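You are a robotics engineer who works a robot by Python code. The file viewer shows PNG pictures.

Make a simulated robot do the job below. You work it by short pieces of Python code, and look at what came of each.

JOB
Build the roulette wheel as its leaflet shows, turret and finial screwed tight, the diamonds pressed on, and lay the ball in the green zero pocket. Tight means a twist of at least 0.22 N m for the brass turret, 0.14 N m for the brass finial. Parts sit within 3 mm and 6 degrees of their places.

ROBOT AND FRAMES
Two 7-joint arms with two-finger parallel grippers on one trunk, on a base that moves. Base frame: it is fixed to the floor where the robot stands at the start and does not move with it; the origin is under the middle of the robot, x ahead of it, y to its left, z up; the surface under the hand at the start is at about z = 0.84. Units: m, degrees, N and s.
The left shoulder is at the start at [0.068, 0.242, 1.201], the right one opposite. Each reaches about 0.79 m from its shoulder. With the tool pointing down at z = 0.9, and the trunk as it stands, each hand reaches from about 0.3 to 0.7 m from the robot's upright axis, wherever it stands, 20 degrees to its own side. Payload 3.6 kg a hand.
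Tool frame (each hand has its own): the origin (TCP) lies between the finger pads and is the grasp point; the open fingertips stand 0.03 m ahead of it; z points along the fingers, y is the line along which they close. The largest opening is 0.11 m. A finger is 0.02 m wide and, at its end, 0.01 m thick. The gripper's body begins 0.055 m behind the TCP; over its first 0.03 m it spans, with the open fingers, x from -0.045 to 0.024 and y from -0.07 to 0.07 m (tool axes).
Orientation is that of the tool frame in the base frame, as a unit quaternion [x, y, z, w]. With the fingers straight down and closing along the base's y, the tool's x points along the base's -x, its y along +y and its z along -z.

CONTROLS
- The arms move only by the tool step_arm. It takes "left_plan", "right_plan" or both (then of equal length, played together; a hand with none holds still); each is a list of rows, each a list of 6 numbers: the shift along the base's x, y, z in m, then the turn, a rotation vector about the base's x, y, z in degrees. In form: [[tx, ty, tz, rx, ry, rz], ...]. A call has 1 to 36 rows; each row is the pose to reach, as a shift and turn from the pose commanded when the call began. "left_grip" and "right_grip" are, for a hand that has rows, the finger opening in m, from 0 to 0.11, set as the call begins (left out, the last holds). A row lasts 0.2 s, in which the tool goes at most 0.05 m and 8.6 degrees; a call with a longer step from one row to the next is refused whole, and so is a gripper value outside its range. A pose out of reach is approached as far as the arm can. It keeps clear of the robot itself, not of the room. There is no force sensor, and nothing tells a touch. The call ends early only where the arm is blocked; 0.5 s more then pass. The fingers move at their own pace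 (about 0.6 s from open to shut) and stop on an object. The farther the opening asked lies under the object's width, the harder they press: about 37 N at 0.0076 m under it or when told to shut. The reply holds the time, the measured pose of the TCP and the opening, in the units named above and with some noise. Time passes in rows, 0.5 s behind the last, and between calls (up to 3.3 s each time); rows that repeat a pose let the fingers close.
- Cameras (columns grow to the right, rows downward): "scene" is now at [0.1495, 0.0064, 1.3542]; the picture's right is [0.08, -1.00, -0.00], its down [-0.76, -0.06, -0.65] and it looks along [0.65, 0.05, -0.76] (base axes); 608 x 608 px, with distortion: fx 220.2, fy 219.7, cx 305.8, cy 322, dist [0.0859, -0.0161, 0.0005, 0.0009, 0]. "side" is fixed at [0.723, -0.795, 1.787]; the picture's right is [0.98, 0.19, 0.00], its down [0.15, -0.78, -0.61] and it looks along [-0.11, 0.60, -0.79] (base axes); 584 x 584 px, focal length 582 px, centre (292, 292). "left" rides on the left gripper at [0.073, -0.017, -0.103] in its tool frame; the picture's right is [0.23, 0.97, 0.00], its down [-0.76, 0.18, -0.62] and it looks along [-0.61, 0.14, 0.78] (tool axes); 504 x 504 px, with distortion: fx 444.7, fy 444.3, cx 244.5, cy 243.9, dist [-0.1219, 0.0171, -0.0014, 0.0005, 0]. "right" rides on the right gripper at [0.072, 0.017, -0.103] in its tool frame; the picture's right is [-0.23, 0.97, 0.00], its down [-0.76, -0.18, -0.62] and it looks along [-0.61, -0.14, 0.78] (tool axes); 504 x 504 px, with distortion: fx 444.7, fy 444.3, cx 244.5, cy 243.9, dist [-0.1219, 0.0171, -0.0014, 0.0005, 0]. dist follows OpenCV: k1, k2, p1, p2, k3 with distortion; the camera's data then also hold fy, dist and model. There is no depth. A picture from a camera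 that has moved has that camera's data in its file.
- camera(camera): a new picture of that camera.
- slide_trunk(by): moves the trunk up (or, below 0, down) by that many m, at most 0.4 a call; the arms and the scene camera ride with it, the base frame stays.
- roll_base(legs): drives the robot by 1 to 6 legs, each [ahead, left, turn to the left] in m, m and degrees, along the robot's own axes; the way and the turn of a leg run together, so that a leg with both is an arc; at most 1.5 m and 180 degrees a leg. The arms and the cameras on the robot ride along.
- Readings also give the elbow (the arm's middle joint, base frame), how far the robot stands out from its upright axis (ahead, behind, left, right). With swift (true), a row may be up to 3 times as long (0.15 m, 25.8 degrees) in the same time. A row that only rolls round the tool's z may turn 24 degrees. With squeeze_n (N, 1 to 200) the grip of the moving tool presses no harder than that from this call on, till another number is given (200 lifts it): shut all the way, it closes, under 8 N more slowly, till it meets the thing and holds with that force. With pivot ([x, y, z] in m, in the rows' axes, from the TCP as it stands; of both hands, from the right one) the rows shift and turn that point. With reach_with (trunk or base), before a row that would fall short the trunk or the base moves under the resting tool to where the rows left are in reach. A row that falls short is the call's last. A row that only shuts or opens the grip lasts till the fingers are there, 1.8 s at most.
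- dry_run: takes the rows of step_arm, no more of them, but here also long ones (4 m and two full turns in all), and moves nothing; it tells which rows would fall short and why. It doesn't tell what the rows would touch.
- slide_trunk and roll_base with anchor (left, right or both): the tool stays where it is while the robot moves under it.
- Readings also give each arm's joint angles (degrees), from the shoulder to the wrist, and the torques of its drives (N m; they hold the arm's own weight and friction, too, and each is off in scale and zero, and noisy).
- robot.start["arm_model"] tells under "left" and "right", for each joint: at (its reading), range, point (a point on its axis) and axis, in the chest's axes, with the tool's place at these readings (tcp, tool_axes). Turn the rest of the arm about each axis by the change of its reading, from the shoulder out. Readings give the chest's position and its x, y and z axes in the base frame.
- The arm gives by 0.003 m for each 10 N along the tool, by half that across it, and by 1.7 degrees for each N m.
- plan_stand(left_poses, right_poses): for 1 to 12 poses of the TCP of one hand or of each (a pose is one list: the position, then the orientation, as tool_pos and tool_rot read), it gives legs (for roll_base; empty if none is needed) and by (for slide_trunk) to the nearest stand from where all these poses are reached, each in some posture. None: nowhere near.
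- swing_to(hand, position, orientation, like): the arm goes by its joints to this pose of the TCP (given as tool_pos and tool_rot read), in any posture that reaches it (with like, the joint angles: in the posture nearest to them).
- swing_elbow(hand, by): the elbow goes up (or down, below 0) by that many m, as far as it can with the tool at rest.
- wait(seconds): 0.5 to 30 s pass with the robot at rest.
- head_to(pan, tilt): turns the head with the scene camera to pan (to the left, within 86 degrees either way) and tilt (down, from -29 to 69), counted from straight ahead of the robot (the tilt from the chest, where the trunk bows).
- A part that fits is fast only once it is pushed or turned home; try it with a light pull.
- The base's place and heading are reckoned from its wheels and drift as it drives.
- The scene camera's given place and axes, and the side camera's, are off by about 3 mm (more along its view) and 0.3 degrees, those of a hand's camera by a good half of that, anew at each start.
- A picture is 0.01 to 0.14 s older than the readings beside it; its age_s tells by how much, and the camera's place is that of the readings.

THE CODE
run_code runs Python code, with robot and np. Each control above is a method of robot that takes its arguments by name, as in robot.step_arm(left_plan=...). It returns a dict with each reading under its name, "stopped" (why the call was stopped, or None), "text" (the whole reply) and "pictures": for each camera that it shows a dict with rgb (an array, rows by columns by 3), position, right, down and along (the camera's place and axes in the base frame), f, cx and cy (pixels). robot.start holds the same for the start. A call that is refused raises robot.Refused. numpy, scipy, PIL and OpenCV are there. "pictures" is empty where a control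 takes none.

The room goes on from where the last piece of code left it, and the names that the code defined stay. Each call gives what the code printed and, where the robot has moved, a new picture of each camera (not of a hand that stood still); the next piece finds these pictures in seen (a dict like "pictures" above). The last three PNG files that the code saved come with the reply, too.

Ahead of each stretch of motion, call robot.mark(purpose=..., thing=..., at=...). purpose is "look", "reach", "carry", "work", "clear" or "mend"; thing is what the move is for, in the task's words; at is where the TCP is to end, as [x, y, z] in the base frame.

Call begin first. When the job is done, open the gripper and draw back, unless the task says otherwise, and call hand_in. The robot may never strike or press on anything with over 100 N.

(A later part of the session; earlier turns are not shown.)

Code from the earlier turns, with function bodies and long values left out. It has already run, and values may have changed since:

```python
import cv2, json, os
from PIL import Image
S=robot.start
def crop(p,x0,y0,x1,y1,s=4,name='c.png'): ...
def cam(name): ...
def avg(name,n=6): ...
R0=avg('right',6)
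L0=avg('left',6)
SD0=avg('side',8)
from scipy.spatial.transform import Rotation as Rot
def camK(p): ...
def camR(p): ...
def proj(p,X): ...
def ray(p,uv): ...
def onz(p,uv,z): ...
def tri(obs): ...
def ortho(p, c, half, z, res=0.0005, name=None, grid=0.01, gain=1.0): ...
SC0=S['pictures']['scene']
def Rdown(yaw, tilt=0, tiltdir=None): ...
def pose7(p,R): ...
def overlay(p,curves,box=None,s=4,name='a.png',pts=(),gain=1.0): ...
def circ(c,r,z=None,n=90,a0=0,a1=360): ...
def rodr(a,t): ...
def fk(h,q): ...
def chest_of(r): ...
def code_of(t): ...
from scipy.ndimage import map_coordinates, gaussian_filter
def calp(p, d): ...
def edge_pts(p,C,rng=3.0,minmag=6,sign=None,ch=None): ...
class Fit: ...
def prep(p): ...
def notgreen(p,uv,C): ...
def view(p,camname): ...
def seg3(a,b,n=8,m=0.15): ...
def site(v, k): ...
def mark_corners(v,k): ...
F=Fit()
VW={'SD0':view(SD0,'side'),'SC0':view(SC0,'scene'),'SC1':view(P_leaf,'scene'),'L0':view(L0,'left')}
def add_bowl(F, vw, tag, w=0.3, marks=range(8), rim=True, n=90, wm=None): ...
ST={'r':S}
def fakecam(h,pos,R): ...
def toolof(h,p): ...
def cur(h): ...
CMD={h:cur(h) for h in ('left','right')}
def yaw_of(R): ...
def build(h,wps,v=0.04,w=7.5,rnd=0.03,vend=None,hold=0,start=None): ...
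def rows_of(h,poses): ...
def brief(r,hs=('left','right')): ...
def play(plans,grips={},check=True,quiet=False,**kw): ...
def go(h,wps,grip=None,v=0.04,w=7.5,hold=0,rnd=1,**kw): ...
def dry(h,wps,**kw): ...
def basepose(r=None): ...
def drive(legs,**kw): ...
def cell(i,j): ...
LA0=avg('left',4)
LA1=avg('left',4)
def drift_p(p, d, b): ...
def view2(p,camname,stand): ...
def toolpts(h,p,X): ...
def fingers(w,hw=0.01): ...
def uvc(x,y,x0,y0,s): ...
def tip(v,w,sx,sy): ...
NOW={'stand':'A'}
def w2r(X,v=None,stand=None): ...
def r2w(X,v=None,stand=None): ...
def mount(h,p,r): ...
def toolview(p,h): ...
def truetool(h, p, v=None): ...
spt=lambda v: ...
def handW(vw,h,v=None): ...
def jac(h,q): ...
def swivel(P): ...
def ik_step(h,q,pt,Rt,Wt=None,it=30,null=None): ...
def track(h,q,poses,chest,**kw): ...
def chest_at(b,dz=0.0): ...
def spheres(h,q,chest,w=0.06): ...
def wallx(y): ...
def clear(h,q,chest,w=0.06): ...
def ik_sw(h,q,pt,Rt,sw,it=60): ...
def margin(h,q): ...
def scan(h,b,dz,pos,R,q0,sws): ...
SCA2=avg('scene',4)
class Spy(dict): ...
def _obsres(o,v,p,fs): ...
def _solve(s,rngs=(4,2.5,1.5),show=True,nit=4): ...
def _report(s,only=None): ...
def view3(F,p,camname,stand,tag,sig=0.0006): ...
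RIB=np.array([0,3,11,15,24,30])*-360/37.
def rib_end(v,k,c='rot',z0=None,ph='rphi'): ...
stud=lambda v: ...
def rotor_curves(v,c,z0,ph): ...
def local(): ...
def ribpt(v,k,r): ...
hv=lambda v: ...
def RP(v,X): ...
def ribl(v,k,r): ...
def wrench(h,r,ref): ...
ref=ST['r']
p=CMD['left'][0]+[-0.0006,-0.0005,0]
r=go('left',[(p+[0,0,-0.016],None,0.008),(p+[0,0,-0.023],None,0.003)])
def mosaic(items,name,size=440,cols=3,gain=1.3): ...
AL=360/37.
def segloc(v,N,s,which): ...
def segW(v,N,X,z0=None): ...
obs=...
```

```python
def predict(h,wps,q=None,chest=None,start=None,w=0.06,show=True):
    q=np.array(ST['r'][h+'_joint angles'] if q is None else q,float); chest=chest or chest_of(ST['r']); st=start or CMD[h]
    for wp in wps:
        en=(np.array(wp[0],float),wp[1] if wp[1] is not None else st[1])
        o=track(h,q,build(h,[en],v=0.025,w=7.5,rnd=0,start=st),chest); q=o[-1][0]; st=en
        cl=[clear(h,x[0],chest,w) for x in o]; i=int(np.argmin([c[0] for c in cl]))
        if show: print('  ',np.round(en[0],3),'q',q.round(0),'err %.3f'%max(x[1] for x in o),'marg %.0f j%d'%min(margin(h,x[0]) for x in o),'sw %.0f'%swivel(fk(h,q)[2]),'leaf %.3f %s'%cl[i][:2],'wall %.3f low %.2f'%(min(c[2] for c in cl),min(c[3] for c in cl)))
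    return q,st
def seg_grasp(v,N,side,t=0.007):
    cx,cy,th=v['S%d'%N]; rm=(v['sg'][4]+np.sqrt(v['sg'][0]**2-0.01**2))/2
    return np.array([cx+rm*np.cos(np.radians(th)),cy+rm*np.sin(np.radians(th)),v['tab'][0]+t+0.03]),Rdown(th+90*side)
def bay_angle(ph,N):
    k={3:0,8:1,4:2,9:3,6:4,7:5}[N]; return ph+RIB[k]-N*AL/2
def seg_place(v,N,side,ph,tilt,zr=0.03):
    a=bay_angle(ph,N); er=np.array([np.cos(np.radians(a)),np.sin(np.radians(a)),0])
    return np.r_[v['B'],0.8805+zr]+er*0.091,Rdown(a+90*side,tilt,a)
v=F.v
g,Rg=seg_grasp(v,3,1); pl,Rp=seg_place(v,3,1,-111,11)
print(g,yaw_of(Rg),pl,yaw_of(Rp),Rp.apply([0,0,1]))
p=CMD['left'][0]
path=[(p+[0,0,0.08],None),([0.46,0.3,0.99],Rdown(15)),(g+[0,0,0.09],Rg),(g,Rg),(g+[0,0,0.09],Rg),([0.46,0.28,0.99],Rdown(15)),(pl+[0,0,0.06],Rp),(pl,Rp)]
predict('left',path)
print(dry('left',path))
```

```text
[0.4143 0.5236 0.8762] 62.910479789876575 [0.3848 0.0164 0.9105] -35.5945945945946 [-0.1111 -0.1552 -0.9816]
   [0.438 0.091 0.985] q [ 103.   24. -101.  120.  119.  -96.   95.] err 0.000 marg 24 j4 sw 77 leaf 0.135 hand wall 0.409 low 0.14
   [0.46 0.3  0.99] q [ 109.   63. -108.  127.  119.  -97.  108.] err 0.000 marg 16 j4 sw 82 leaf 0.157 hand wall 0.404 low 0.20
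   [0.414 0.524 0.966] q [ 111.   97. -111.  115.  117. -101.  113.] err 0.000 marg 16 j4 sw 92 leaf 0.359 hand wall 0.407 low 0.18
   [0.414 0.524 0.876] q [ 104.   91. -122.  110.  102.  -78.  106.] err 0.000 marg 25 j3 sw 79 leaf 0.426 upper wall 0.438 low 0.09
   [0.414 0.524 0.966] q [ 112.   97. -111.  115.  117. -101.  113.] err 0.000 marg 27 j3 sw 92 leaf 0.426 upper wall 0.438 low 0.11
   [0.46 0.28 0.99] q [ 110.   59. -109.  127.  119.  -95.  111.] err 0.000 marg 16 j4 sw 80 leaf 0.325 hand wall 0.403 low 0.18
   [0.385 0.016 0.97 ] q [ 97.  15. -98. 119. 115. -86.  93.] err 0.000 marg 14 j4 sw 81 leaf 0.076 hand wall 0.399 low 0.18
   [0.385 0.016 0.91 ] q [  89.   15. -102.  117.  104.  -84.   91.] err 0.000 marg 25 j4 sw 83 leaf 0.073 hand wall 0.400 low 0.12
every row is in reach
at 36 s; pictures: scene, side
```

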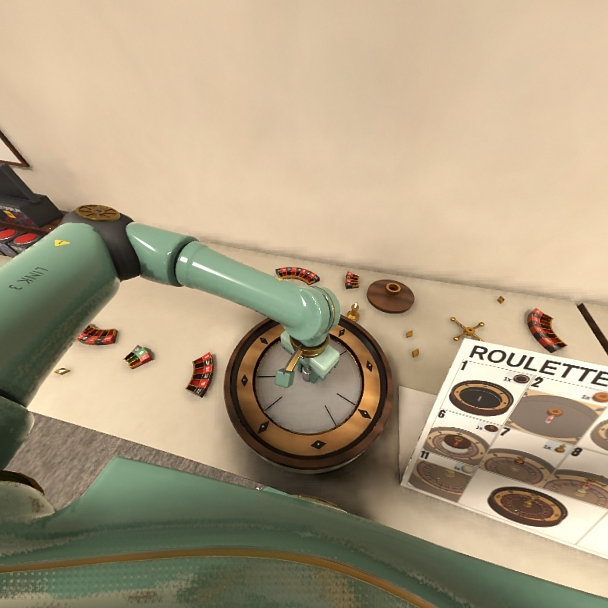

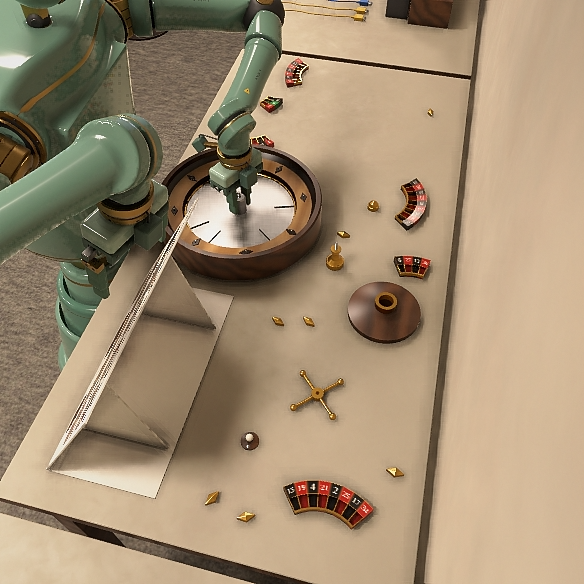

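```python
p=CMD['left'][0]
robot.mark(purpose="clear", thing="rotor", at=list(p+[0,0,0.07]))
r=go('left',[(p+[-0.001,0.001,0.005],None,0.0025),(p+[-0.001,0.001,0.07],None,0.035)],grip=0.06,quiet=True)
g=w2r(g)
robot.mark(purpose="reach", thing="pocket segment with the zero", at=list(g))
r=go('left',[([0.46,0.3,0.985],Rdown(15)),(g+[0,0,0.065],Rg)],v=0.045,w=8.2)
LB1=avg('left',4); SCA4=avg('scene',5); SD3=avg('side',6)
VW['LB1']=view3(F,LB1,'left','A','LB1',0.0009)
def seg_curves(v,N,T):
    ri,hi,rb,hb,ro,ho,gp=v['sg']; out=[]
    for r_,h_ in ((ro,ho),(ri,hi),(rb,hb),(ro,0),(ri,0)):
        a=np.degrees(np.radians(N*AL/2)-gp/r_); out.append(T(circ((0,0),r_,h_,n=24,a0=-a,a1=a)))
    for s in (1,-1): out.append(T(np.array([segloc(v,N,s,w) for w in ('ib','it','b','ot','ob','ib')])))
    return out
v=F.v
overlay(VW['LB1'](v),seg_curves(v,3,lambda X:segW(v,3,X)),(130,30,370,230),5,'a.png',gain=1.3)
```

```text
left pos [0.4121 0.526  0.9426] yaw 63.2 z-axis [ 0.002 -0.003 -1.   ] w 0.0598 err mm [-1.9  1.3  1.4] 
   q [103.4, 96.7, -108.2, 114.6, 112.7, -94.4, 110.1] tau [4.08, -2.08, 7.8, 0.22, -0.03, -0.03, -0.03] elbow [0.1339, 0.591, 1.1925]
t 40.6 base [0.073, 0.0342, 0.1] chest [0.1237, 0.0332, 1.2021] stopped: None
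at 41 s; pictures: scene, left, side, a.png
```

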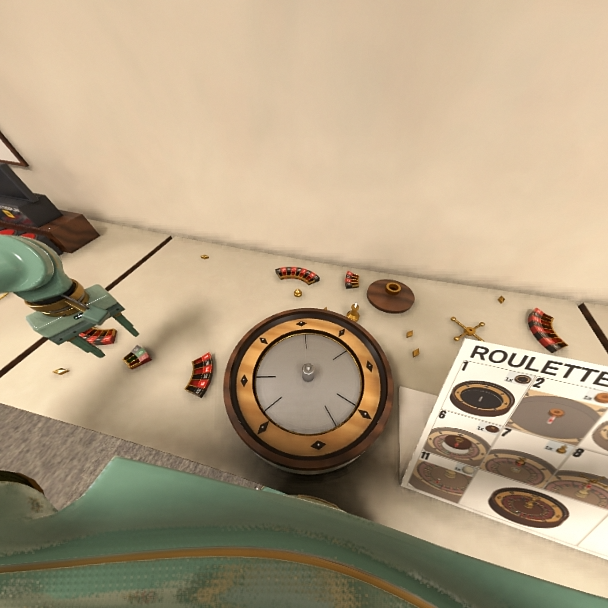

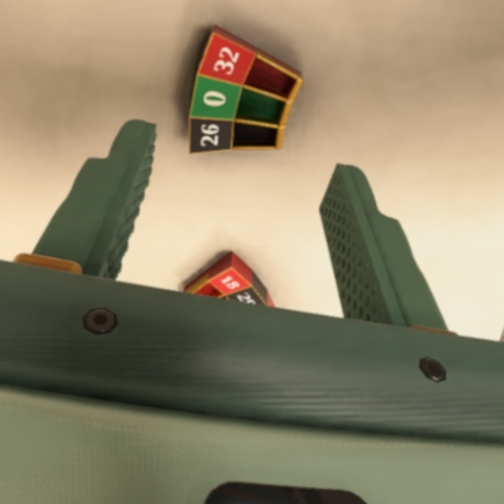

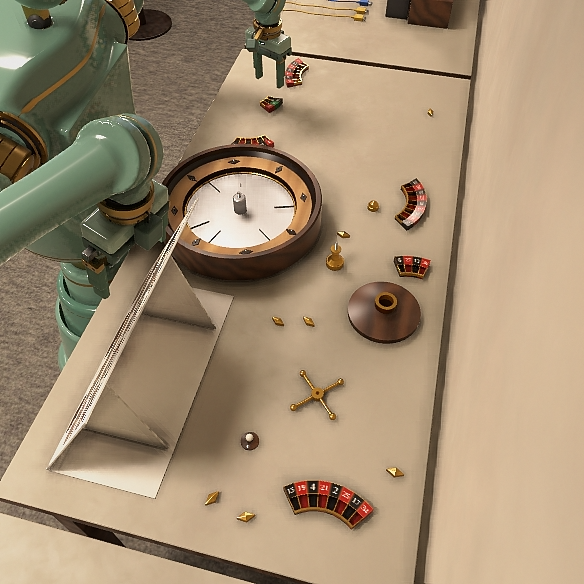

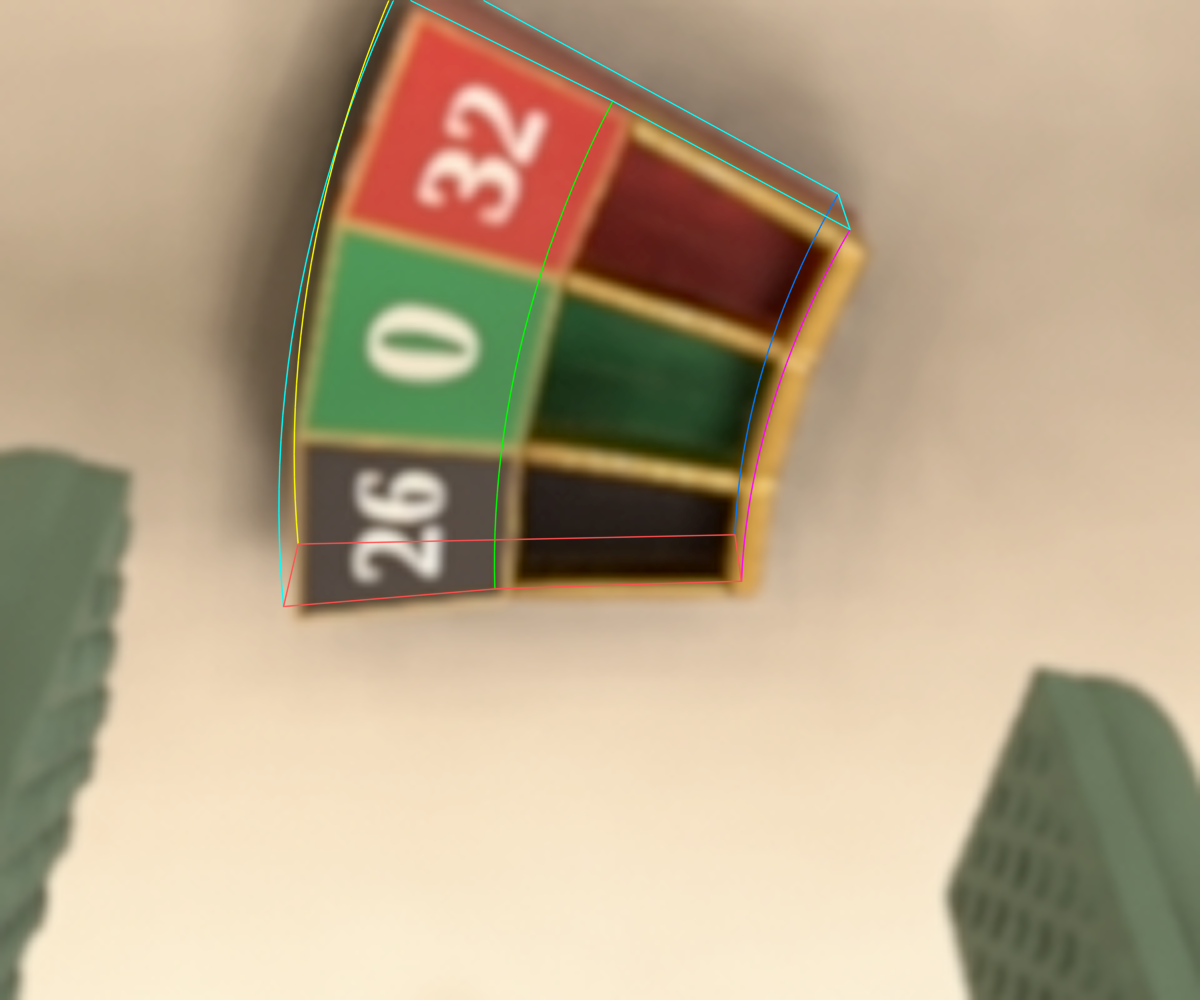

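```python
_edge_pts=edge_pts
def edge_pts(p,C,rng=3.0,minmag=6,sign=None,ch=None):
    if not isinstance(ch,str): return _edge_pts(p,C,rng,minmag,sign,ch)
    prep(p); im=np.minimum(p['_f'][...,0],p['_f'][...,1])*(1 if ch=='ridge' else -1)
    uv=proj(p,C); T=np.gradient(uv,axis=0); T/=np.linalg.norm(T,axis=1)[:,None]+1e-9; N=np.c_[T[:,1],-T[:,0]]
    dist=np.linalg.norm(C.mean(0)-p['position']); hw=float(np.clip(0.0018*p['f']/dist+1.0,2,7))
    s=np.arange(-rng-hw,rng+hw+.01,0.25); Q=uv[:,None]+N[:,None]*s[None,:,None]; H,W=im.shape
    ok=(Q[...,0].min(1)>1)&(Q[...,0].max(1)<W-2)&(Q[...,1].min(1)>1)&(Q[...,1].max(1)<H-2)
    V=map_coordinates(im,[Q[...,1],Q[...,0]],order=1,mode='nearest'); n=int(hw/0.25); off=np.zeros(len(uv))
    for i in range(len(uv)):
        if not ok[i]: continue
        x=V[i]; sc=x[n:-n]-np.maximum(x[:-2*n],x[2*n:]); k=sc.argmax()+n
        if sc.max()<minmag or k==n or k==len(x)-n-1: ok[i]=False; continue
        k=k-2+x[k-2:k+3].argmax(); la=x[max(0,k-n-2):k].min(); lb=x[k:k+n+3].min(); ta=(x[k]+la)/2; tb=(x[k]+lb)/2
        a=k
        while a>0 and x[a]>ta:a-=1
        b=k
        while b<len(x)-1 and x[b]>tb:b+=1
        off[i]=(s[a]+0.25*(ta-x[a])/(x[a+1]-x[a]+1e-9)+s[b]-0.25*(tb-x[b])/(x[b-1]-x[b]+1e-9))/2
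    idx=np.arange(len(uv)); return idx[ok],(uv+N*off[:,None])[ok],N[ok]
def pol(r,a,z): a=np.radians(a); return np.array([r*np.cos(a),r*np.sin(a),z])
def seg_lines(N):
    L=[]
    for j in range(N+1):
        a=(j-N/2)*AL
        if 0<j<N:
            L.append(('fr',lambda v,a=a:seg3(pol(v['sl'][0],a,v['sg'][1]),pol(v['sg'][2],a,v['sg'][1]),5,0.2)))
            L.append(('bl',lambda v,a=a:seg3(pol(v['sg'][2],a,v['sg'][3]),pol(v['sg'][4],a,v['sg'][5]),4,0.2)))
        if j<N:
            L.append(('iw',lambda v,a=a:seg3(pol(v['sl'][0],a,v['sg'][1]),pol(v['sl'][0],a+AL,v['sg'][1]),3,0.3)))
            L.append(('bi',lambda v,a=a:seg3(pol(v['sl'][1],a,v['sg'][3]),pol(v['sl'][1],a+AL,v['sg'][3]),3,0.25)))
            L.append(('bo',lambda v,a=a:seg3(pol(v['sl'][2],a,v['sg'][5]),pol(v['sl'][2],a+AL,v['sg'][5]),3,0.25)))
    return L
def body_mask(p,uv,C):
    # drop points that the gripper hides (hand cameras)
    im=p['_f']; u=np.clip(np.round(uv[:,0]).astype(int),0,503); v=np.clip(np.round(uv[:,1]).astype(int),0,503)
    return im[v,u,0]>im[v,u,1]-2
def add_seg(G,vw,N,T,tag,w=0.35,kinds=('fr','bl','iw','bi','bo'),mask=body_mask):
    for kind,fn in seg_lines(N):
        if kind in kinds: G.edge(vw,lambda v,fn=fn:T(v,fn(v)),w=w,ch='ridge',minmag=14,mask=mask,tag=tag+kind)
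F.par('sl',[0.0755,0.0985,0.1175],[0.002]*3)
for sd,wh,x,y in [(1,'ot',298,617),(1,'it',758,596),(-1,'it',868,252),(-1,'ot',418,8),(1,'b',509,600)]:
    F.point(VW['LB1'],lambda v,sd=sd,wh=wh:segW(v,3,segloc(v,3,sd,wh)),uvc(x,y,130,30,5),w=0.6,tag='sg3LB1')
F.point(VW['LB1'],lambda v:segW(v,7,segloc(v,7,1,'ob')),(231.7,251),w=0.4,tag='sg7LB1')
F.solve((1.5,),show=False)
add_seg(F,VW['LB1'],3,lambda v,X:segW(v,3,X),'sgL3'); add_seg(F,VW['LA1'],9,lambda v,X:segW(v,9,X),'sgL9',kinds=('fr','bl','bi'))
add_seg(F,VW['L0'],6,lambda v,X:segW(v,6,X),'sgL6',kinds=('fr',),w=0.25)
# the rotor in the bowl
VW['SD3']=view(SD3,'side'); VW['SCA4']=view3(F,SCA4,'scene','A','SCA4'); add_bowl(F,VW['SCA4'],'SCA4')
F.par('ph1',[-111.]); F.par('zr',[0.865],[0.0015])
def ribW(v,k,ph='ph1',n=6,r0=0.080,r1=0.112):
    a=v[ph][0]+RIB[k]; z=v['zr'][0]+v['ribr'][1]-0.001; return np.r_[v['B'],0]+seg3(pol(r0,a,z),pol(r1,a,z),n,0)
for k in range(6):
    for t in ('SD3','SCA4'): F.edge(VW[t],lambda v,k=k:ribW(v,k),w=0.3,ch='dark',minmag=15,tag='rb'+t)
F.solve((2,1.2),show=('sg','sl','S3','tab','ph1','zr','B','ap_in','ap_out','n_LB1','c_left')); F.report(('sgL','sg3','rb'))
v=F.v
overlay(VW['LB1'](v),seg_curves(v,3,lambda X:segW(v,3,X)),(160,10,330,170),6,'a.png',gain=1.3)
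```

```text
c_left [ 0.001   0.0025 -0.0005  0.0006  0.      0.0013] +- [0.0013 0.0012 0.0011 0.0004 0.0006 0.0007]
B [0.4376 0.0905] +- [0.0007 0.0006]
ap_in [0.1248 0.8863] +- [0.0002 0.0009]
ap_out [0.1576 0.8908] +- [0.0003 0.0009]
tab [0.8388] +- [0.001]
sg [0.0742 0.0106 0.098  0.011  0.1181 0.0138 0.0013] +- [0.0005 0.0005 0.0005 0.0006 0.0005 0.0006 0.0002]
S3 [  0.329    0.5688 -27.4392] +- [0.0011 0.0012 0.339 ]
n_LB1 [ 0.0001 -0.0001 -0.0001 -0.0007 -0.0005 -0.0001] +- [0.0008 0.0008 0.0008 0.0006 0.0007 0.0008]
sl [0.0754 0.0983 0.1181] +- [0.0006 0.0005 0.0006]
ph1 [-111.01] +- [0.3234]
zr [0.8658] +- [0.0011]
 sg3SCA2 n16 0.26/-0.00; sg3SC0 n10 0.19/-0.08; sg3SD0 n10 0.16/-0.10; sg3LB1 n10 0.17/-0.04; sgL3iw n2 0.02/-0.01; sgL3bi n6 0.13/+0.10; sgL3bo n3 0.03/+0.02; sgL3fr n10 0.05/-0.02; sgL3bl n7 0.41/-0.41; sgL9bi n8 0.15/-0.10; sgL9fr n17 0.08/-0.07; sgL9bl n6 0.26/+0.26; sgL6fr n25 0.28/-0.28; rbSD3 n32 0.11/-0.03; rbSCA4 n36 0.07/+0.01;
at 41 s; pictures: a.png
```

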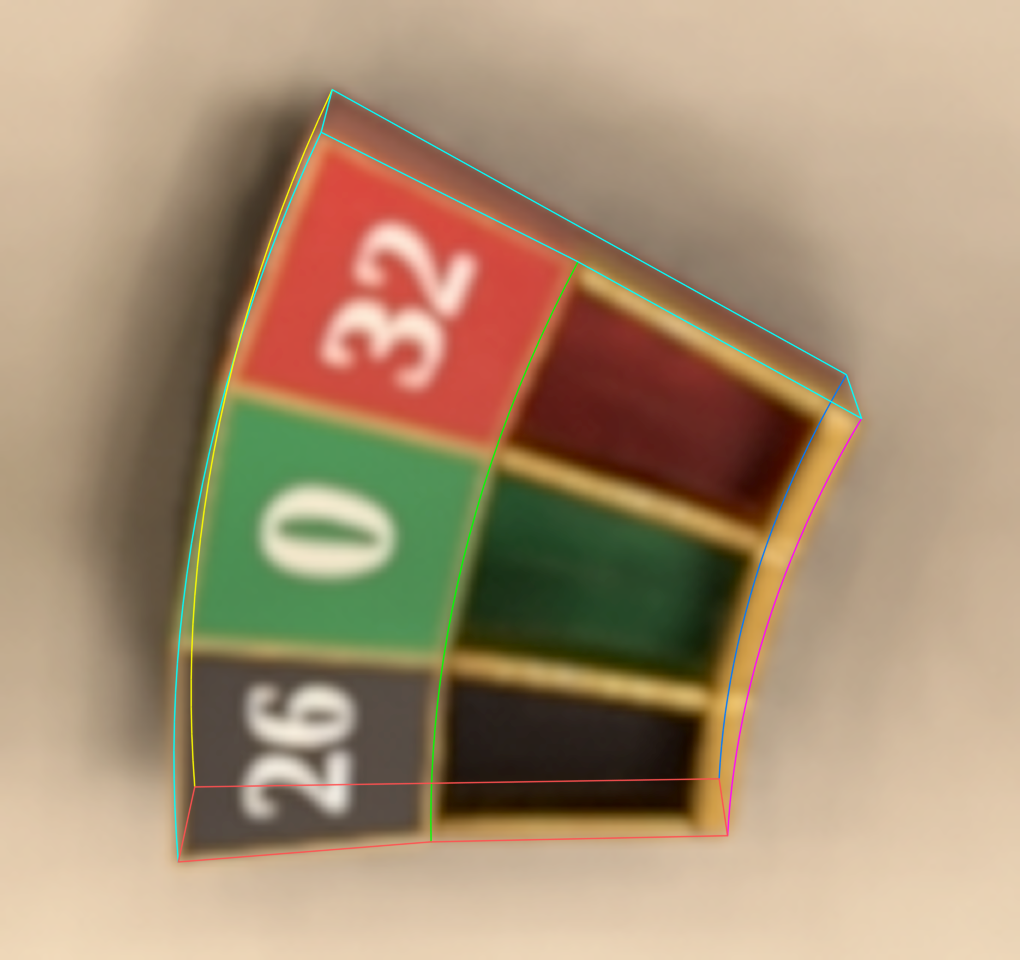

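```python
def shift_to(h,vw,pos,R,v=None):
    """command that brings the fingers (seen in view vw) to the world pose pos,R"""
    t_,R_=handW(vw,h,v); return CMD[h][0]+(np.asarray(pos)-t_),(R*R_.inv())*CMD[h][1]
v=F.v; g,Rg=seg_grasp(v,3,1,0.0065)
pc,Rc=shift_to('left',VW['LB1'],g,Rg); print(pc,yaw_of(Rc),Rc.apply([0,0,1]))
r=go('left',[(pc+[0,0,0.02],Rc,0.025),(pc,None,0.012)])
LB2=avg('left',3); VW['LB2']=view3(F,LB2,'left','A','LB2',0.0009)
add_seg(F,VW['LB2'],3,lambda v,X:segW(v,3,X),'sgM3')
F.solve((6,2,1.2),show=('sg','sl','S3','tab','n_LB2')); F.report('sgM'); v=F.v
t_,R_=handW(VW['LB2'],'left'); g,Rg=seg_grasp(v,3,1,0.0065); print('tool-frame miss mm',R_.inv().apply(g-t_)*1e3,np.degrees((Rg*R_.inv()).as_rotvec()))
overlay(VW['LB2'](v),seg_curves(v,3,lambda X:segW(v,3,X)),(130,50,370,270),4.5,'a.png',gain=1.3)
```

```text
[0.4148 0.5251 0.8745] 62.35381617636009 [-0.0007  0.0031 -1.    ]
left pos [0.4146 0.5239 0.8741] yaw 62.4 z-axis [-0.003  0.005 -1.   ] w 0.0598 err mm [-0.2 -1.2 -0.4] 
   q [96.1, 91.6, -114.4, 110.2, 102.4, -78.0, 105.1] tau [5.04, 0.06, 6.96, 0.41, -0.09, 0.05, 0.03] elbow [0.1615, 0.5882, 1.1861]
t 42.1 base [0.073, 0.0343, 0.1] chest [0.1237, 0.0332, 1.2021] stopped: None
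tab [0.8388] +- [0.001]
sg [0.0742 0.0105 0.098  0.011  0.1181 0.0138 0.0013] +- [0.0005 0.0005 0.0005 0.0006 0.0005 0.0006 0.0002]
S3 [  0.3286   0.5685 -27.3544] +- [0.0011 0.0011 0.3226]
sl [0.0753 0.0983 0.1181] +- [0.0005 0.0005 0.0006]
n_LB2 [-0.0001 -0.0001  0.     -0.0006  0.0004  0.0001] +- [0.0008 0.0008 0.0008 0.0005 0.0005 0.0008]
 sgM3iw n3 0.08/-0.08; sgM3bi n4 0.07/+0.02; sgM3bo n5 0.10/-0.00; sgM3fr n10 0.19/+0.18; sgM3bl n7 0.48/-0.22;
tool-frame miss mm [-0.9908  1.5175 -0.1089] [-0.1125 -0.1952  0.1235]
at 42 s; pictures: scene, left, side, a.png
```

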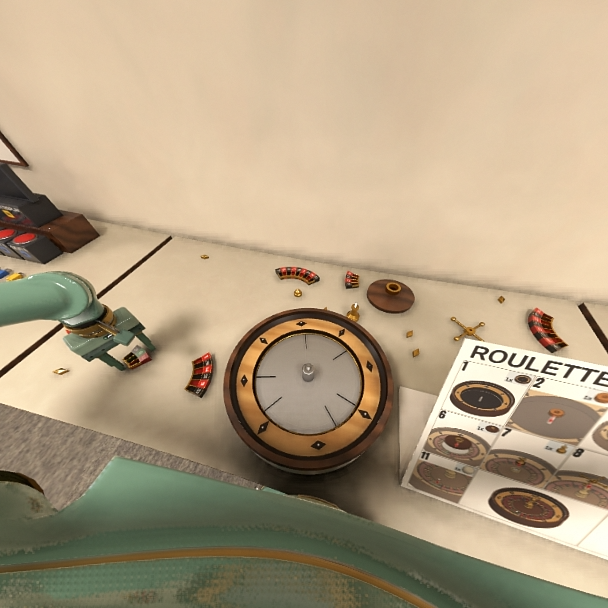

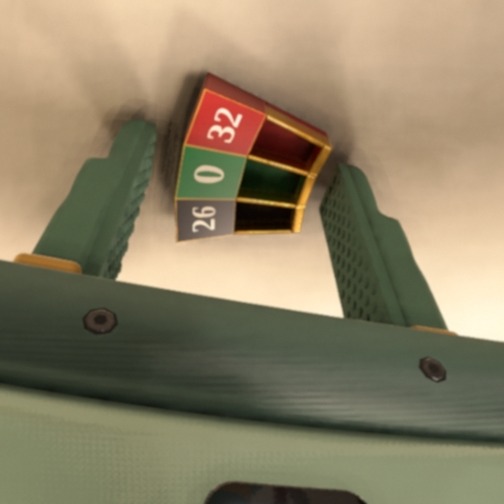

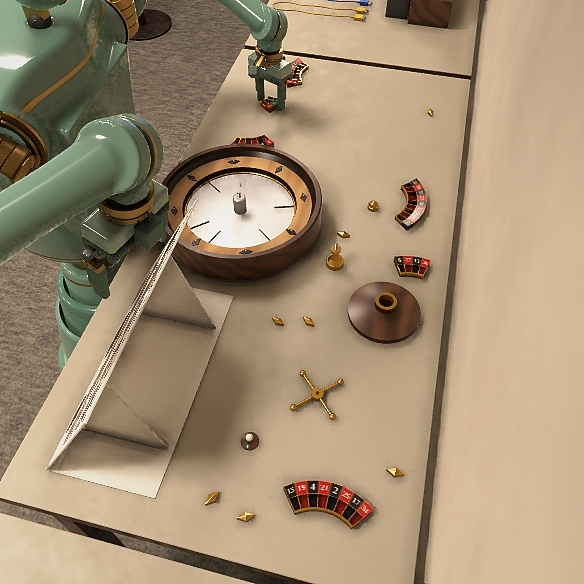

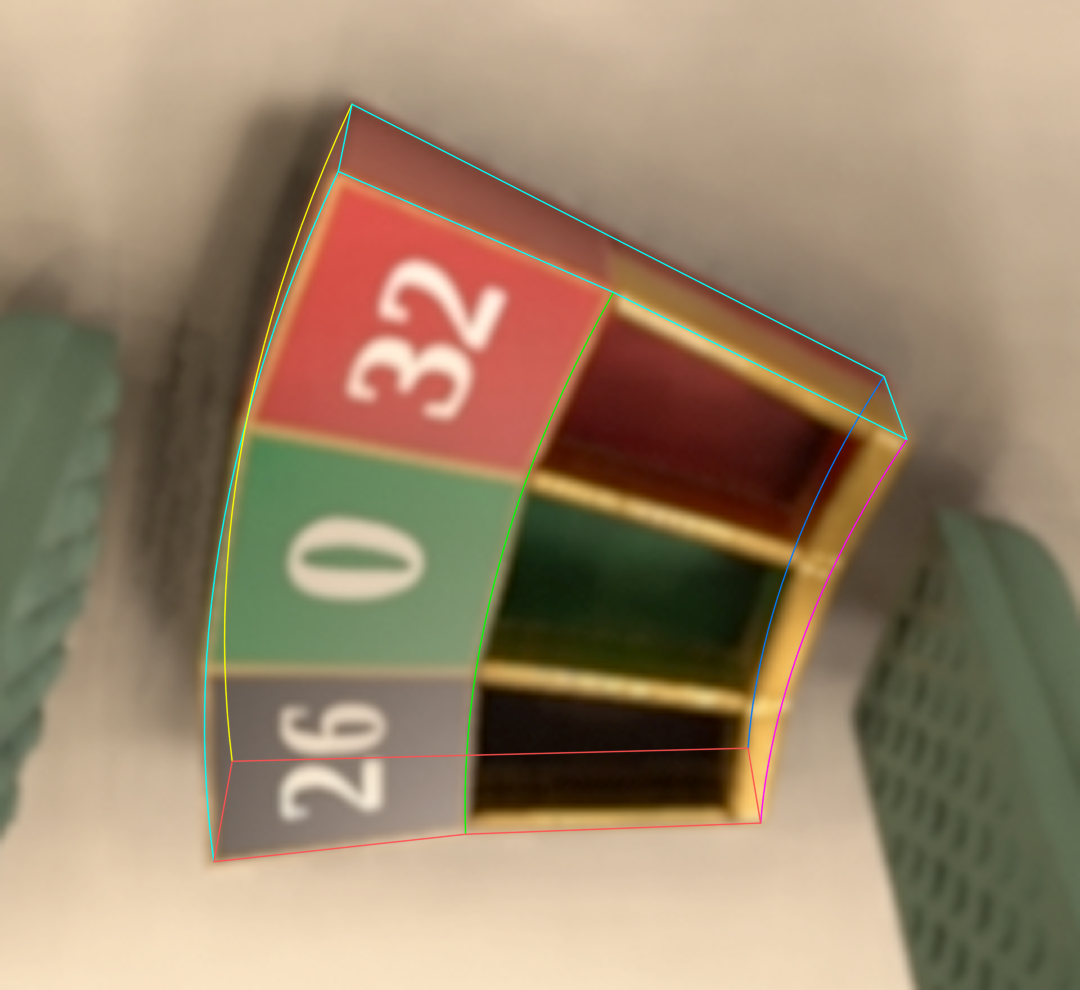

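```python
pc,Rc=shift_to('left',VW['LB2'],g,Rg)
r=play({'left':[(pc,Rc)]*4},{'left':0.0},squeeze_n=16)
assert 0.041<r['left_gripper_width']<0.047
def inhand_seg(h,p,N,side,t=0.0065,show=True,x0=None):
    G=local(); tv=toolview(p,h); rm=(G.v['sg'][4]+np.sqrt(G.v['sg'][0]**2-0.01**2))/2
    R0_=Rdown(90*side).inv(); t0=R0_.apply([-rm,0,-(t+0.03)])
    G.par('ih',np.zeros(6) if x0 is None else x0,[0.003,0.0004,0.0015,0.02,0.02,0.03],mean=np.zeros(6))
    c=np.array([0,0,0.027])
    def pose(v): Rr=Rot.from_rotvec(v['ih'][3:]); return Rr.apply(t0-c)+c+v['ih'][:3],Rr*R0_
    def T(v,X): tt,RR=pose(v); return tt+RR.apply(X)
    add_seg(G,tv,N,T,'ih'); G.solve((6,2.5,1.2),show=False)
    if show: print('in hand mm',(G.v['ih'][:3]*1e3).round(2),'deg',np.degrees(G.v['ih'][3:]).round(2),'sd',(G.sd['ih'][:3]*1e3).round(2),np.degrees(G.sd['ih'][3:]).round(2)); G.report()
    return pose(G.v),G,tv,T
def apron_z(v,r): (r1,z1),(r2,z2)=v['ap_in'],v['ap_out']; return z1+(r-r1)*(z2-z1)/(r2-r1)
def seg_target(v,N,ph,ih,w,clr=0.0008,dr=-0.0003,lift=0.0):
    """tool pose (world) with the segment's inner ends on the plate and the outer finger just over the apron"""
    a=bay_angle(ph,N); Rz=Rot.from_euler('z',a,degrees=True); zp=v['zr'][0]+v['hub'][1]; xe=segloc(v,N,1,'ib')[0]
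    fp=np.array([[x,s*(w/2+y),0.0301] for x in (-0.0097,0,0.0097) for y in np.linspace(0,0.011,23) for s in (-1,1)])
    for tau in np.arange(0,20,0.1):
        Ry=Rot.from_euler('y',-tau,degrees=True); Rs=Rz*Ry; ts=np.r_[v['B'],zp]+Rz.apply([xe+dr,0,0])-Rs.apply([xe,0,0])
        Rt=Rs*ih[1].inv(); tt=ts-Rt.apply(ih[0]); X=tt+Rt.apply(fp); rr=np.hypot(*(X[:,:2]-v['B']).T); k=rr>v['ap_in'][0]-0.0005
        if (X[k,2]-apron_z(v,rr[k])).min()>clr: break
    return tt+[0,0,lift],Rt,tau
LB3=avg('left',3); IH,G,tv,T=inhand_seg('left',LB3,3,1)
tt,Rt,tau=seg_target(F.v,3,F.v['ph1'][0],IH,r['left_gripper_width']); print(tt,yaw_of(Rt),tau)
tr=w2r(tt); p=CMD['left'][0]
robot.mark(purpose="carry", thing="pocket segment with the zero", at=list(tr))
r=go('left',[(p+[0,0,0.02],None,0.012),(p+[0.015,-0.04,0.10],Rdown(55)),([0.46,0.26,0.99],Rdown(12)),(tr+[0,0,0.07],Rt),(tr+[0,0,0.035],None,0.018)],v=0.042,w=8)
LB4=avg('left',4); IH,G,tv,T=inhand_seg('left',LB4,3,1)
Image.fromarray(cv2.resize(LB4['rgb'][:340],None,fx=2.5,fy=2.5,interpolation=cv2.INTER_CUBIC)).save('a.png')
```

```text
left pos [0.4129 0.5257 0.8743] yaw 62.5 z-axis [ 0.     0.007 -1.   ] w 0.0446 err mm [-1.  -1.  -0.3] 
   q [96.0, 92.0, -114.2, 110.1, 102.2, -77.7, 104.6] tau [4.9, 0.32, 6.78, 0.23, 0.02, -0.05, -0.03] elbow [0.1584, 0.5884, 1.1879]
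t 43.2 base [0.073, 0.0343, 0.1] chest [0.1236, 0.0331, 1.2022] stopped: None
in hand mm [ 0.57 -0.4   0.39] deg [-0.07  0.2  -0.18] sd [0.44 0.18 0.76] [0.86 0.9  0.49]
 ihiw n8 0.32/+0.12; ihbi n3 0.10/-0.10; ihbo n5 0.24/+0.24; ihfr n10 0.21/+0.07; ihbl n8 0.26/-0.05;
[0.387  0.019  0.9106] -35.73098768219977 11.100000000000001
left pos [0.3841 0.0214 0.9469] yaw -35.7 z-axis [-0.109 -0.164 -0.98 ] w 0.0445 err mm [-2.6  1.4  1.3] 
   q [91.3, 16.4, -98.8, 119.5, 108.9, -87.0, 93.0] tau [11.42, -0.25, 7.21, 0.91, 0.11, 0.1, 0.02] elbow [0.4478, 0.335, 1.1708]
t 47.5 base [0.073, 0.0342, 0.1] chest [0.1214, 0.0339, 1.2092] stopped: None
in hand mm [ 0.7  -0.34  0.28] deg [-0.06  0.17 -0.29] sd [0.65 0.23 1.14] [0.96 0.98 0.6 ]
 ihbi n6 0.51/+0.48; ihbo n3 0.81/+0.81; ihfr n10 0.16/+0.10; ihbl n8 0.20/-0.05;
at 47 s; pictures: scene, left, side, a.png
```

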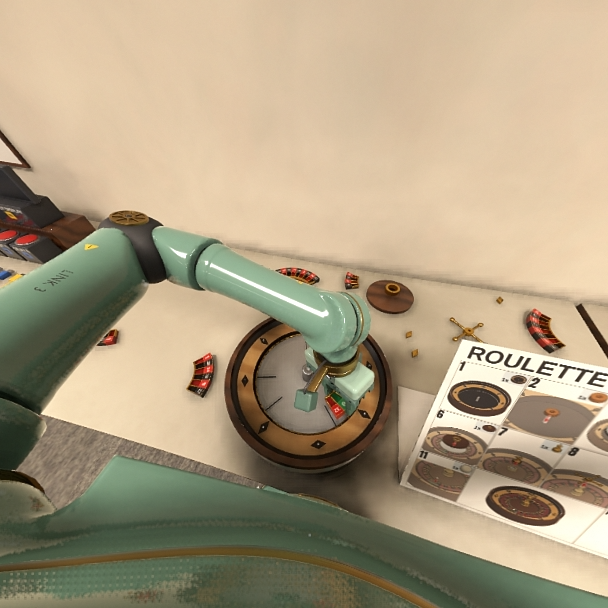

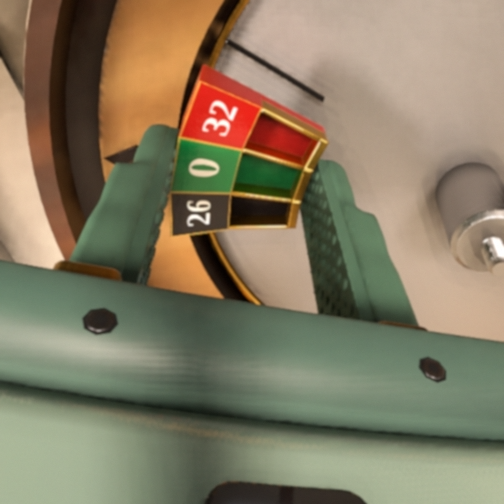

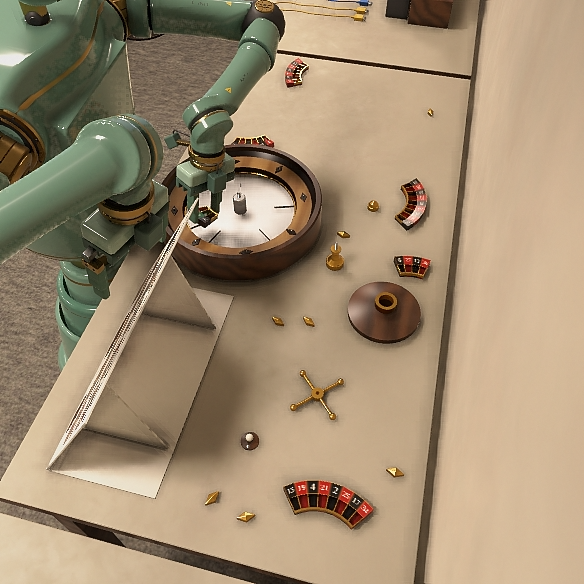

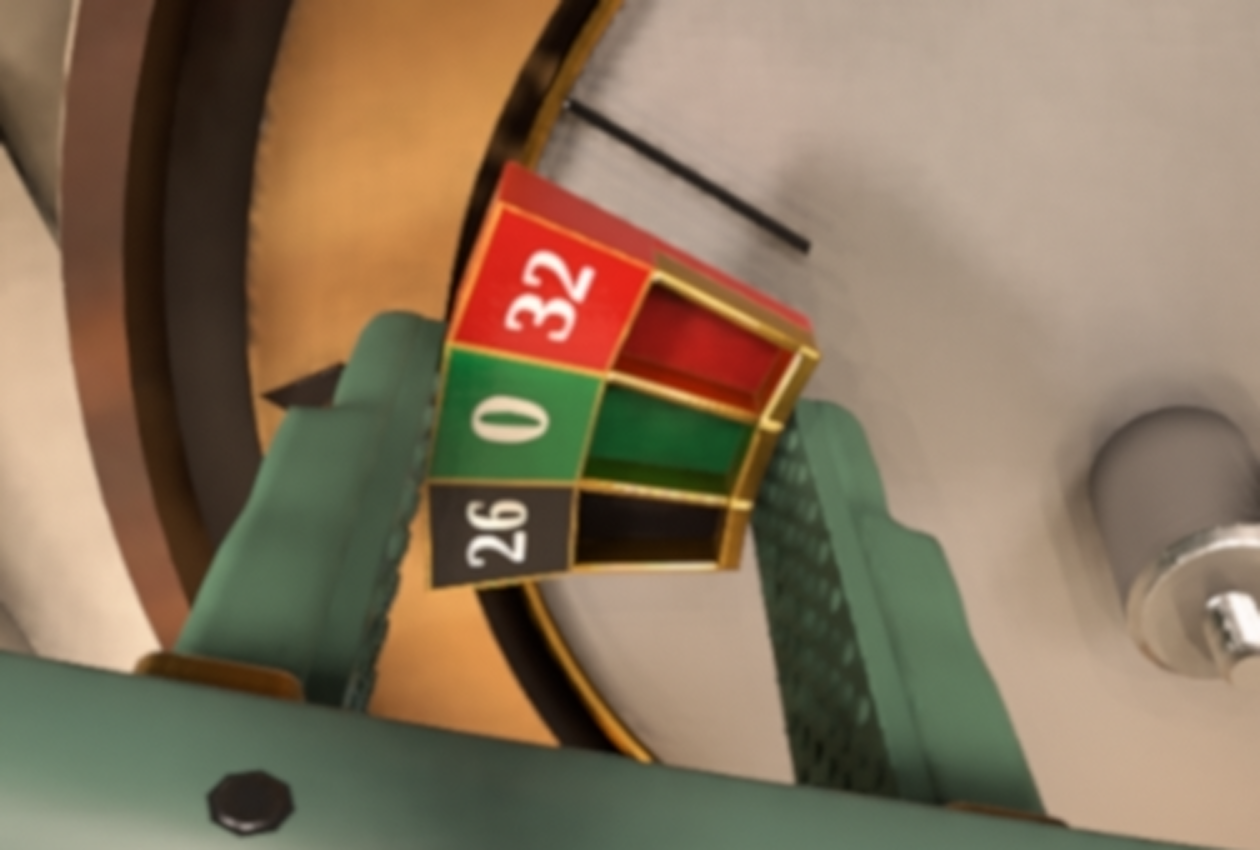

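```python
def hullmask(p,polys,dil=5):
    M=np.zeros(p['rgb'].shape[:2],np.uint8)
    for uv in polys: cv2.fillConvexPoly(M,cv2.convexHull(np.round(uv).astype(np.int32)),1)
    return cv2.dilate(M,np.ones((2*dil+1,2*dil+1),np.uint8))
def grip_polys(h,w,v=None):
    tvv=toolview(S['pictures'][h],h)(v or F.v); P=[]
    for s in (-1,1):
        P.append(proj(tvv,np.array([[x,s*(w/2+y),z] for x in (-0.0105,0.0105) for y,z in ((0,0.0305),(0.0105,0.0305),(0,-0.06),(0.012,-0.06))])))
        P.append(proj(tvv,np.array([[x,s*(w/2+y),z] for x in (-0.011,0.011) for y,z in ((0,0.008),(0.0165,0.008),(0,-0.06),(0.022,-0.06))])))
    P.append(np.array([[0,258],[503,338],[503,503],[0,503]]) if h=='left' else np.array([[0,343],[503,265],[503,503],[0,503]]))
    return P
def mk_mask(M):
    def f(p,uv,C):
        u=np.clip(np.round(uv[:,0]).astype(int),0,M.shape[1]-1); v=np.clip(np.round(uv[:,1]).astype(int),0,M.shape[0]-1); return M[v,u]==0
    return f
def seg_polys(v,N,camp,T):
    P=[]
    for j in range(N):
        a=(j-N/2)*AL; P.append(proj(camp,T(np.array([pol(r,aa,z) for aa in (a,a+AL) for r,z in ((v['sg'][0],0),(v['sg'][0],v['sg'][1]),(v['sg'][4],0),(v['sg'][4],v['sg'][5]))]))))
    return P
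def add_bowl_hand(G,vw,M,tag,ph=None,ribs=range(6),marks=range(8),hub=True,w=0.3,rim=True):
    m=mk_mask(M); p=vw(G.v); cpos=p['position']
    def vis(fn):
        C=fn(G.v); uv=proj(p,C); z=(C-cpos)@camR(p)[2]
        return ((uv>3)&(uv<500)).all(1)&(z>0.05)&(np.linalg.norm((C-cpos)@camR(p)[:2].T,axis=1)<1.0*z)
    def arc(key,ww,tg,minmag=10,n=240,rz=None):
        a=np.linspace(0,360,n,endpoint=False); rz=rz or (lambda v:v[key])
        full=lambda v,a=a:np.c_[v['B'][0]+rz(v)[0]*np.cos(np.radians(a)),v['B'][1]+rz(v)[0]*np.sin(np.radians(a)),np.full(len(a),rz(v)[1])]
        ok=vis(full)
        if ok.sum()>3:
            mm=lambda p_,uv,C,ok=ok:m(p_,uv,C)&(np.linalg.norm((C-cpos)@camR(p)[:2].T,axis=1)<1.0*((C-cpos)@camR(p)[2]))
            G.edge(vw,full,w=ww,minmag=minmag,mask=mm,tag=tag+tg)
    arc('ap_in',w,'in'); arc('ap_out',w*0.5,'out')
    for k in marks:
        for j in range(4):
            fn=lambda v,k=k,j=j:(lambda c:seg3(c[j],c[(j+1)%4],5,0.25))(mark_corners(v,k))
            if vis(fn).all(): G.edge(vw,fn,w=w,minmag=10,mask=m,tag=tag+'mk')
    if ph:
        for k in ribs:
            fn=lambda v,k=k:ribW(v,k,ph,n=10)
            if vis(fn).sum()>2: G.edge(vw,fn,w=w,ch='dark',minmag=20,mask=m,tag=tag+'rib')
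    if hub:
        d=np.degrees(np.arctan2(*(cpos[:2]-G.v['B'])[::-1]))
        fn=lambda v:circ(v['B'],v['hub'][0],v['zr'][0]+v['hub'][1],n=14,a0=d-60,a1=d+60)
        if vis(fn).sum()>4: G.edge(vw,fn,w=w,minmag=5,mask=m,tag=tag+'hub')
def bowl_curves(v,ph=None):
    o=[circ(v['B'],*v['ap_in'],n=180),circ(v['B'],*v['ap_out'],n=180),circ(v['B'],v['rim_r'][0],v['zr'][0]+v['rim_r'][1],n=180),circ(v['B'],v['hub'][0],v['zr'][0]+v['hub'][1])]
    o+=[mark_corners(v,k)[[0,1,2,3,0]] for k in range(8)]
    if ph: o+=[ribW(v,k,ph,r0=0.075,r1=0.119) for k in range(6)]
    return o
def clipc(p,cs):
    out=[]
    for C in cs:
        Y=(C-p['position'])@camR(p).T; ok=(Y[:,2]>0.02)&(np.hypot(Y[:,0],Y[:,1])<1.1*Y[:,2]); i=0
        while i<len(C):
            j=i
            while j<len(C) and ok[j]: j+=1
            if j-i>1: out.append(C[i:j])
            i=j+1
    return out
IH,G,tv,T=inhand_seg('left',LB3,3,1)
M=hullmask(LB4,grip_polys('left',0.0445)+seg_polys(F.v,3,tv(F.v),lambda X:IH[0]+IH[1].apply(X)))
VW['LB4']=view3(F,LB4,'left','A','LB4',0.0009); add_bowl_hand(F,VW['LB4'],M,'LB4','ph1')
F.solve((6,2.5,1.2),show=('B','ap_in','ph1','zr','n_LB4','c_left','ribr','hub')); F.report('LB4'); v=F.v
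tt,Rt,tau=seg_target(v,3,v['ph1'][0],IH,0.0445); t_,R_=handW(VW['LB4'],'left'); print('to go mm',(tt-t_)*1e3,np.degrees((Rt*R_.inv()).as_rotvec()),tau)
p=VW['LB4'](v); overlay(p,clipc(p,bowl_curves(v,'ph1')),(60,0,504,320),3,'a.png',gain=1.3)
```

```text
in hand mm [ 0.57 -0.4   0.39] deg [-0.07  0.2  -0.18] sd [0.44 0.18 0.76] [0.86 0.9  0.49]
 ihiw n8 0.32/+0.12; ihbi n3 0.10/-0.10; ihbo n5 0.24/+0.24; ihfr n10 0.21/+0.07; ihbl n8 0.26/-0.05;
c_left [ 0.0008  0.0027 -0.0009  0.0005 -0.      0.0011] +- [0.0013 0.0012 0.0011 0.0004 0.0005 0.0007]
B [0.4376 0.0905] +- [0.0007 0.0006]
ap_in [0.1249 0.8862] +- [0.0002 0.0009]
ribr [0.0748 0.0073] +- [0.0004 0.0008]
hub [0.0136 0.0042 0.044  0.058 ] +- [0.0004 0.0009 0.005  0.0009]
ph1 [-110.9307] +- [0.2105]
zr [0.866] +- [0.0011]
n_LB4 [ 0.0001  0.0001 -0.      0.0006 -0.0006 -0.0004] +- [0.0008 0.0008 0.0008 0.0004 0.0005 0.0006]
 LB4in n21 0.05/+0.02; LB4out n3 0.85/-0.85; LB4rib n10 0.08/-0.02; LB4hub n15 0.25/+0.00;
to go mm [  1.4526  -2.0743 -34.4892] [ 0.5214 -0.1197 -0.0216] 10.700000000000001
at 47 s; pictures: a.png
```

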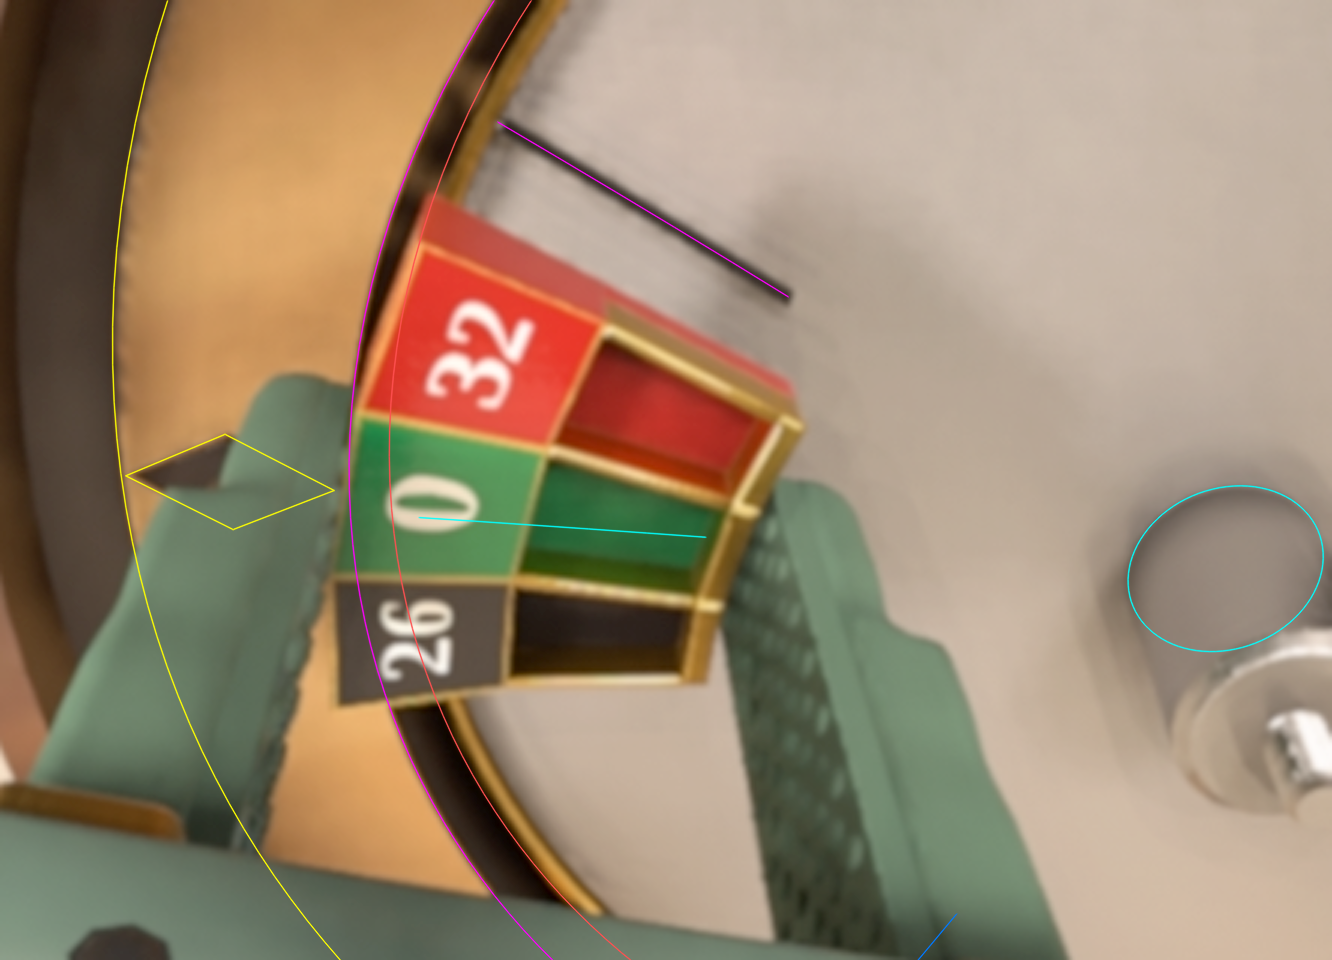

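```python
pc,Rc=shift_to('left',VW['LB4'],tt+[0,0,0.005],Rt)
r=go('left',[(pc+[0,0,0.012],Rc,0.015),(pc,None,0.008)])
def bay_check(h,N,IH,w,ph0,name='a.png',phsig=0.4,ribs=range(6),extra=None,p=None):
    p=p or avg(h,3); G=local(); vw=view3(G,p,h,NOW['stand'],'x',0.001); G.par('phx',[ph0],[phsig])
    tvv=toolview(p,h)(G.v); M=hullmask(p,grip_polys(h,w)+seg_polys(G.v,N,tvv,lambda X:IH[0]+IH[1].apply(X)))
    add_bowl_hand(G,vw,M,'b','phx',ribs=ribs)
    if extra: extra(G,vw,M)
    G.solve((6,2.5,1.2),show=('phx','n_x')); G.report(); v=G.v
    tt,Rt,tau=seg_target(v,N,v['phx'][0],IH,w); t_,R_=handW(vw,h,v); a=bay_angle(v['phx'][0],N)
    print('to go mm',((tt-t_)*1e3).round(2),'radial/tang',(Rot.from_euler('z',-a,degrees=True).apply(tt-t_)*1e3).round(2),'deg',np.degrees((Rt*R_.inv()).as_rotvec()).round(2),'tau',round(tau,1))
    q=vw(v); 
    if name: overlay(q,clipc(q,bowl_curves(v,'phx')),(0,0,504,330),2.6,name,gain=1.3)
    return G,vw,tt,Rt,p
G,vw,tt,Rt,LB5=bay_check('left',3,IH,0.0445,F.v['ph1'][0],phsig=0.15)
```

```text
left pos [0.3875 0.0183 0.9145] yaw -35.6 z-axis [-0.11  -0.155 -0.982] w 0.0445 err mm [-0.7  0.4 -1.6] 
   q [87.6, 15.3, -101.0, 116.5, 104.7, -85.8, 91.3] tau [11.17, -0.51, 7.23, 1.12, 0.03, 0.19, -0.02] elbow [0.44, 0.331, 1.1469]
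t 48.8 base [0.073, 0.0342, 0.1] chest [0.1214, 0.0338, 1.2092] stopped: None
n_x [-0.0001  0.0001  0.      0.0013  0.0005  0.0004] +- [0.0008 0.0008 0.0008 0.0002 0.0002 0.0004]
phx [-110.9529] +- [0.1389]
 bin n17 0.26/+0.25; bout n8 1.13/-1.13; bmk n2 0.17/-0.17; brib n2 0.62/+0.62; bhub n12 0.26/-0.13;
to go mm [-0.98  0.85 -4.28] radial/tang [-0.12 -1.29 -4.28] deg [-0.05 -0.35  0.  ] tau 10.7
at 49 s; pictures: scene, left, side, a.png
```

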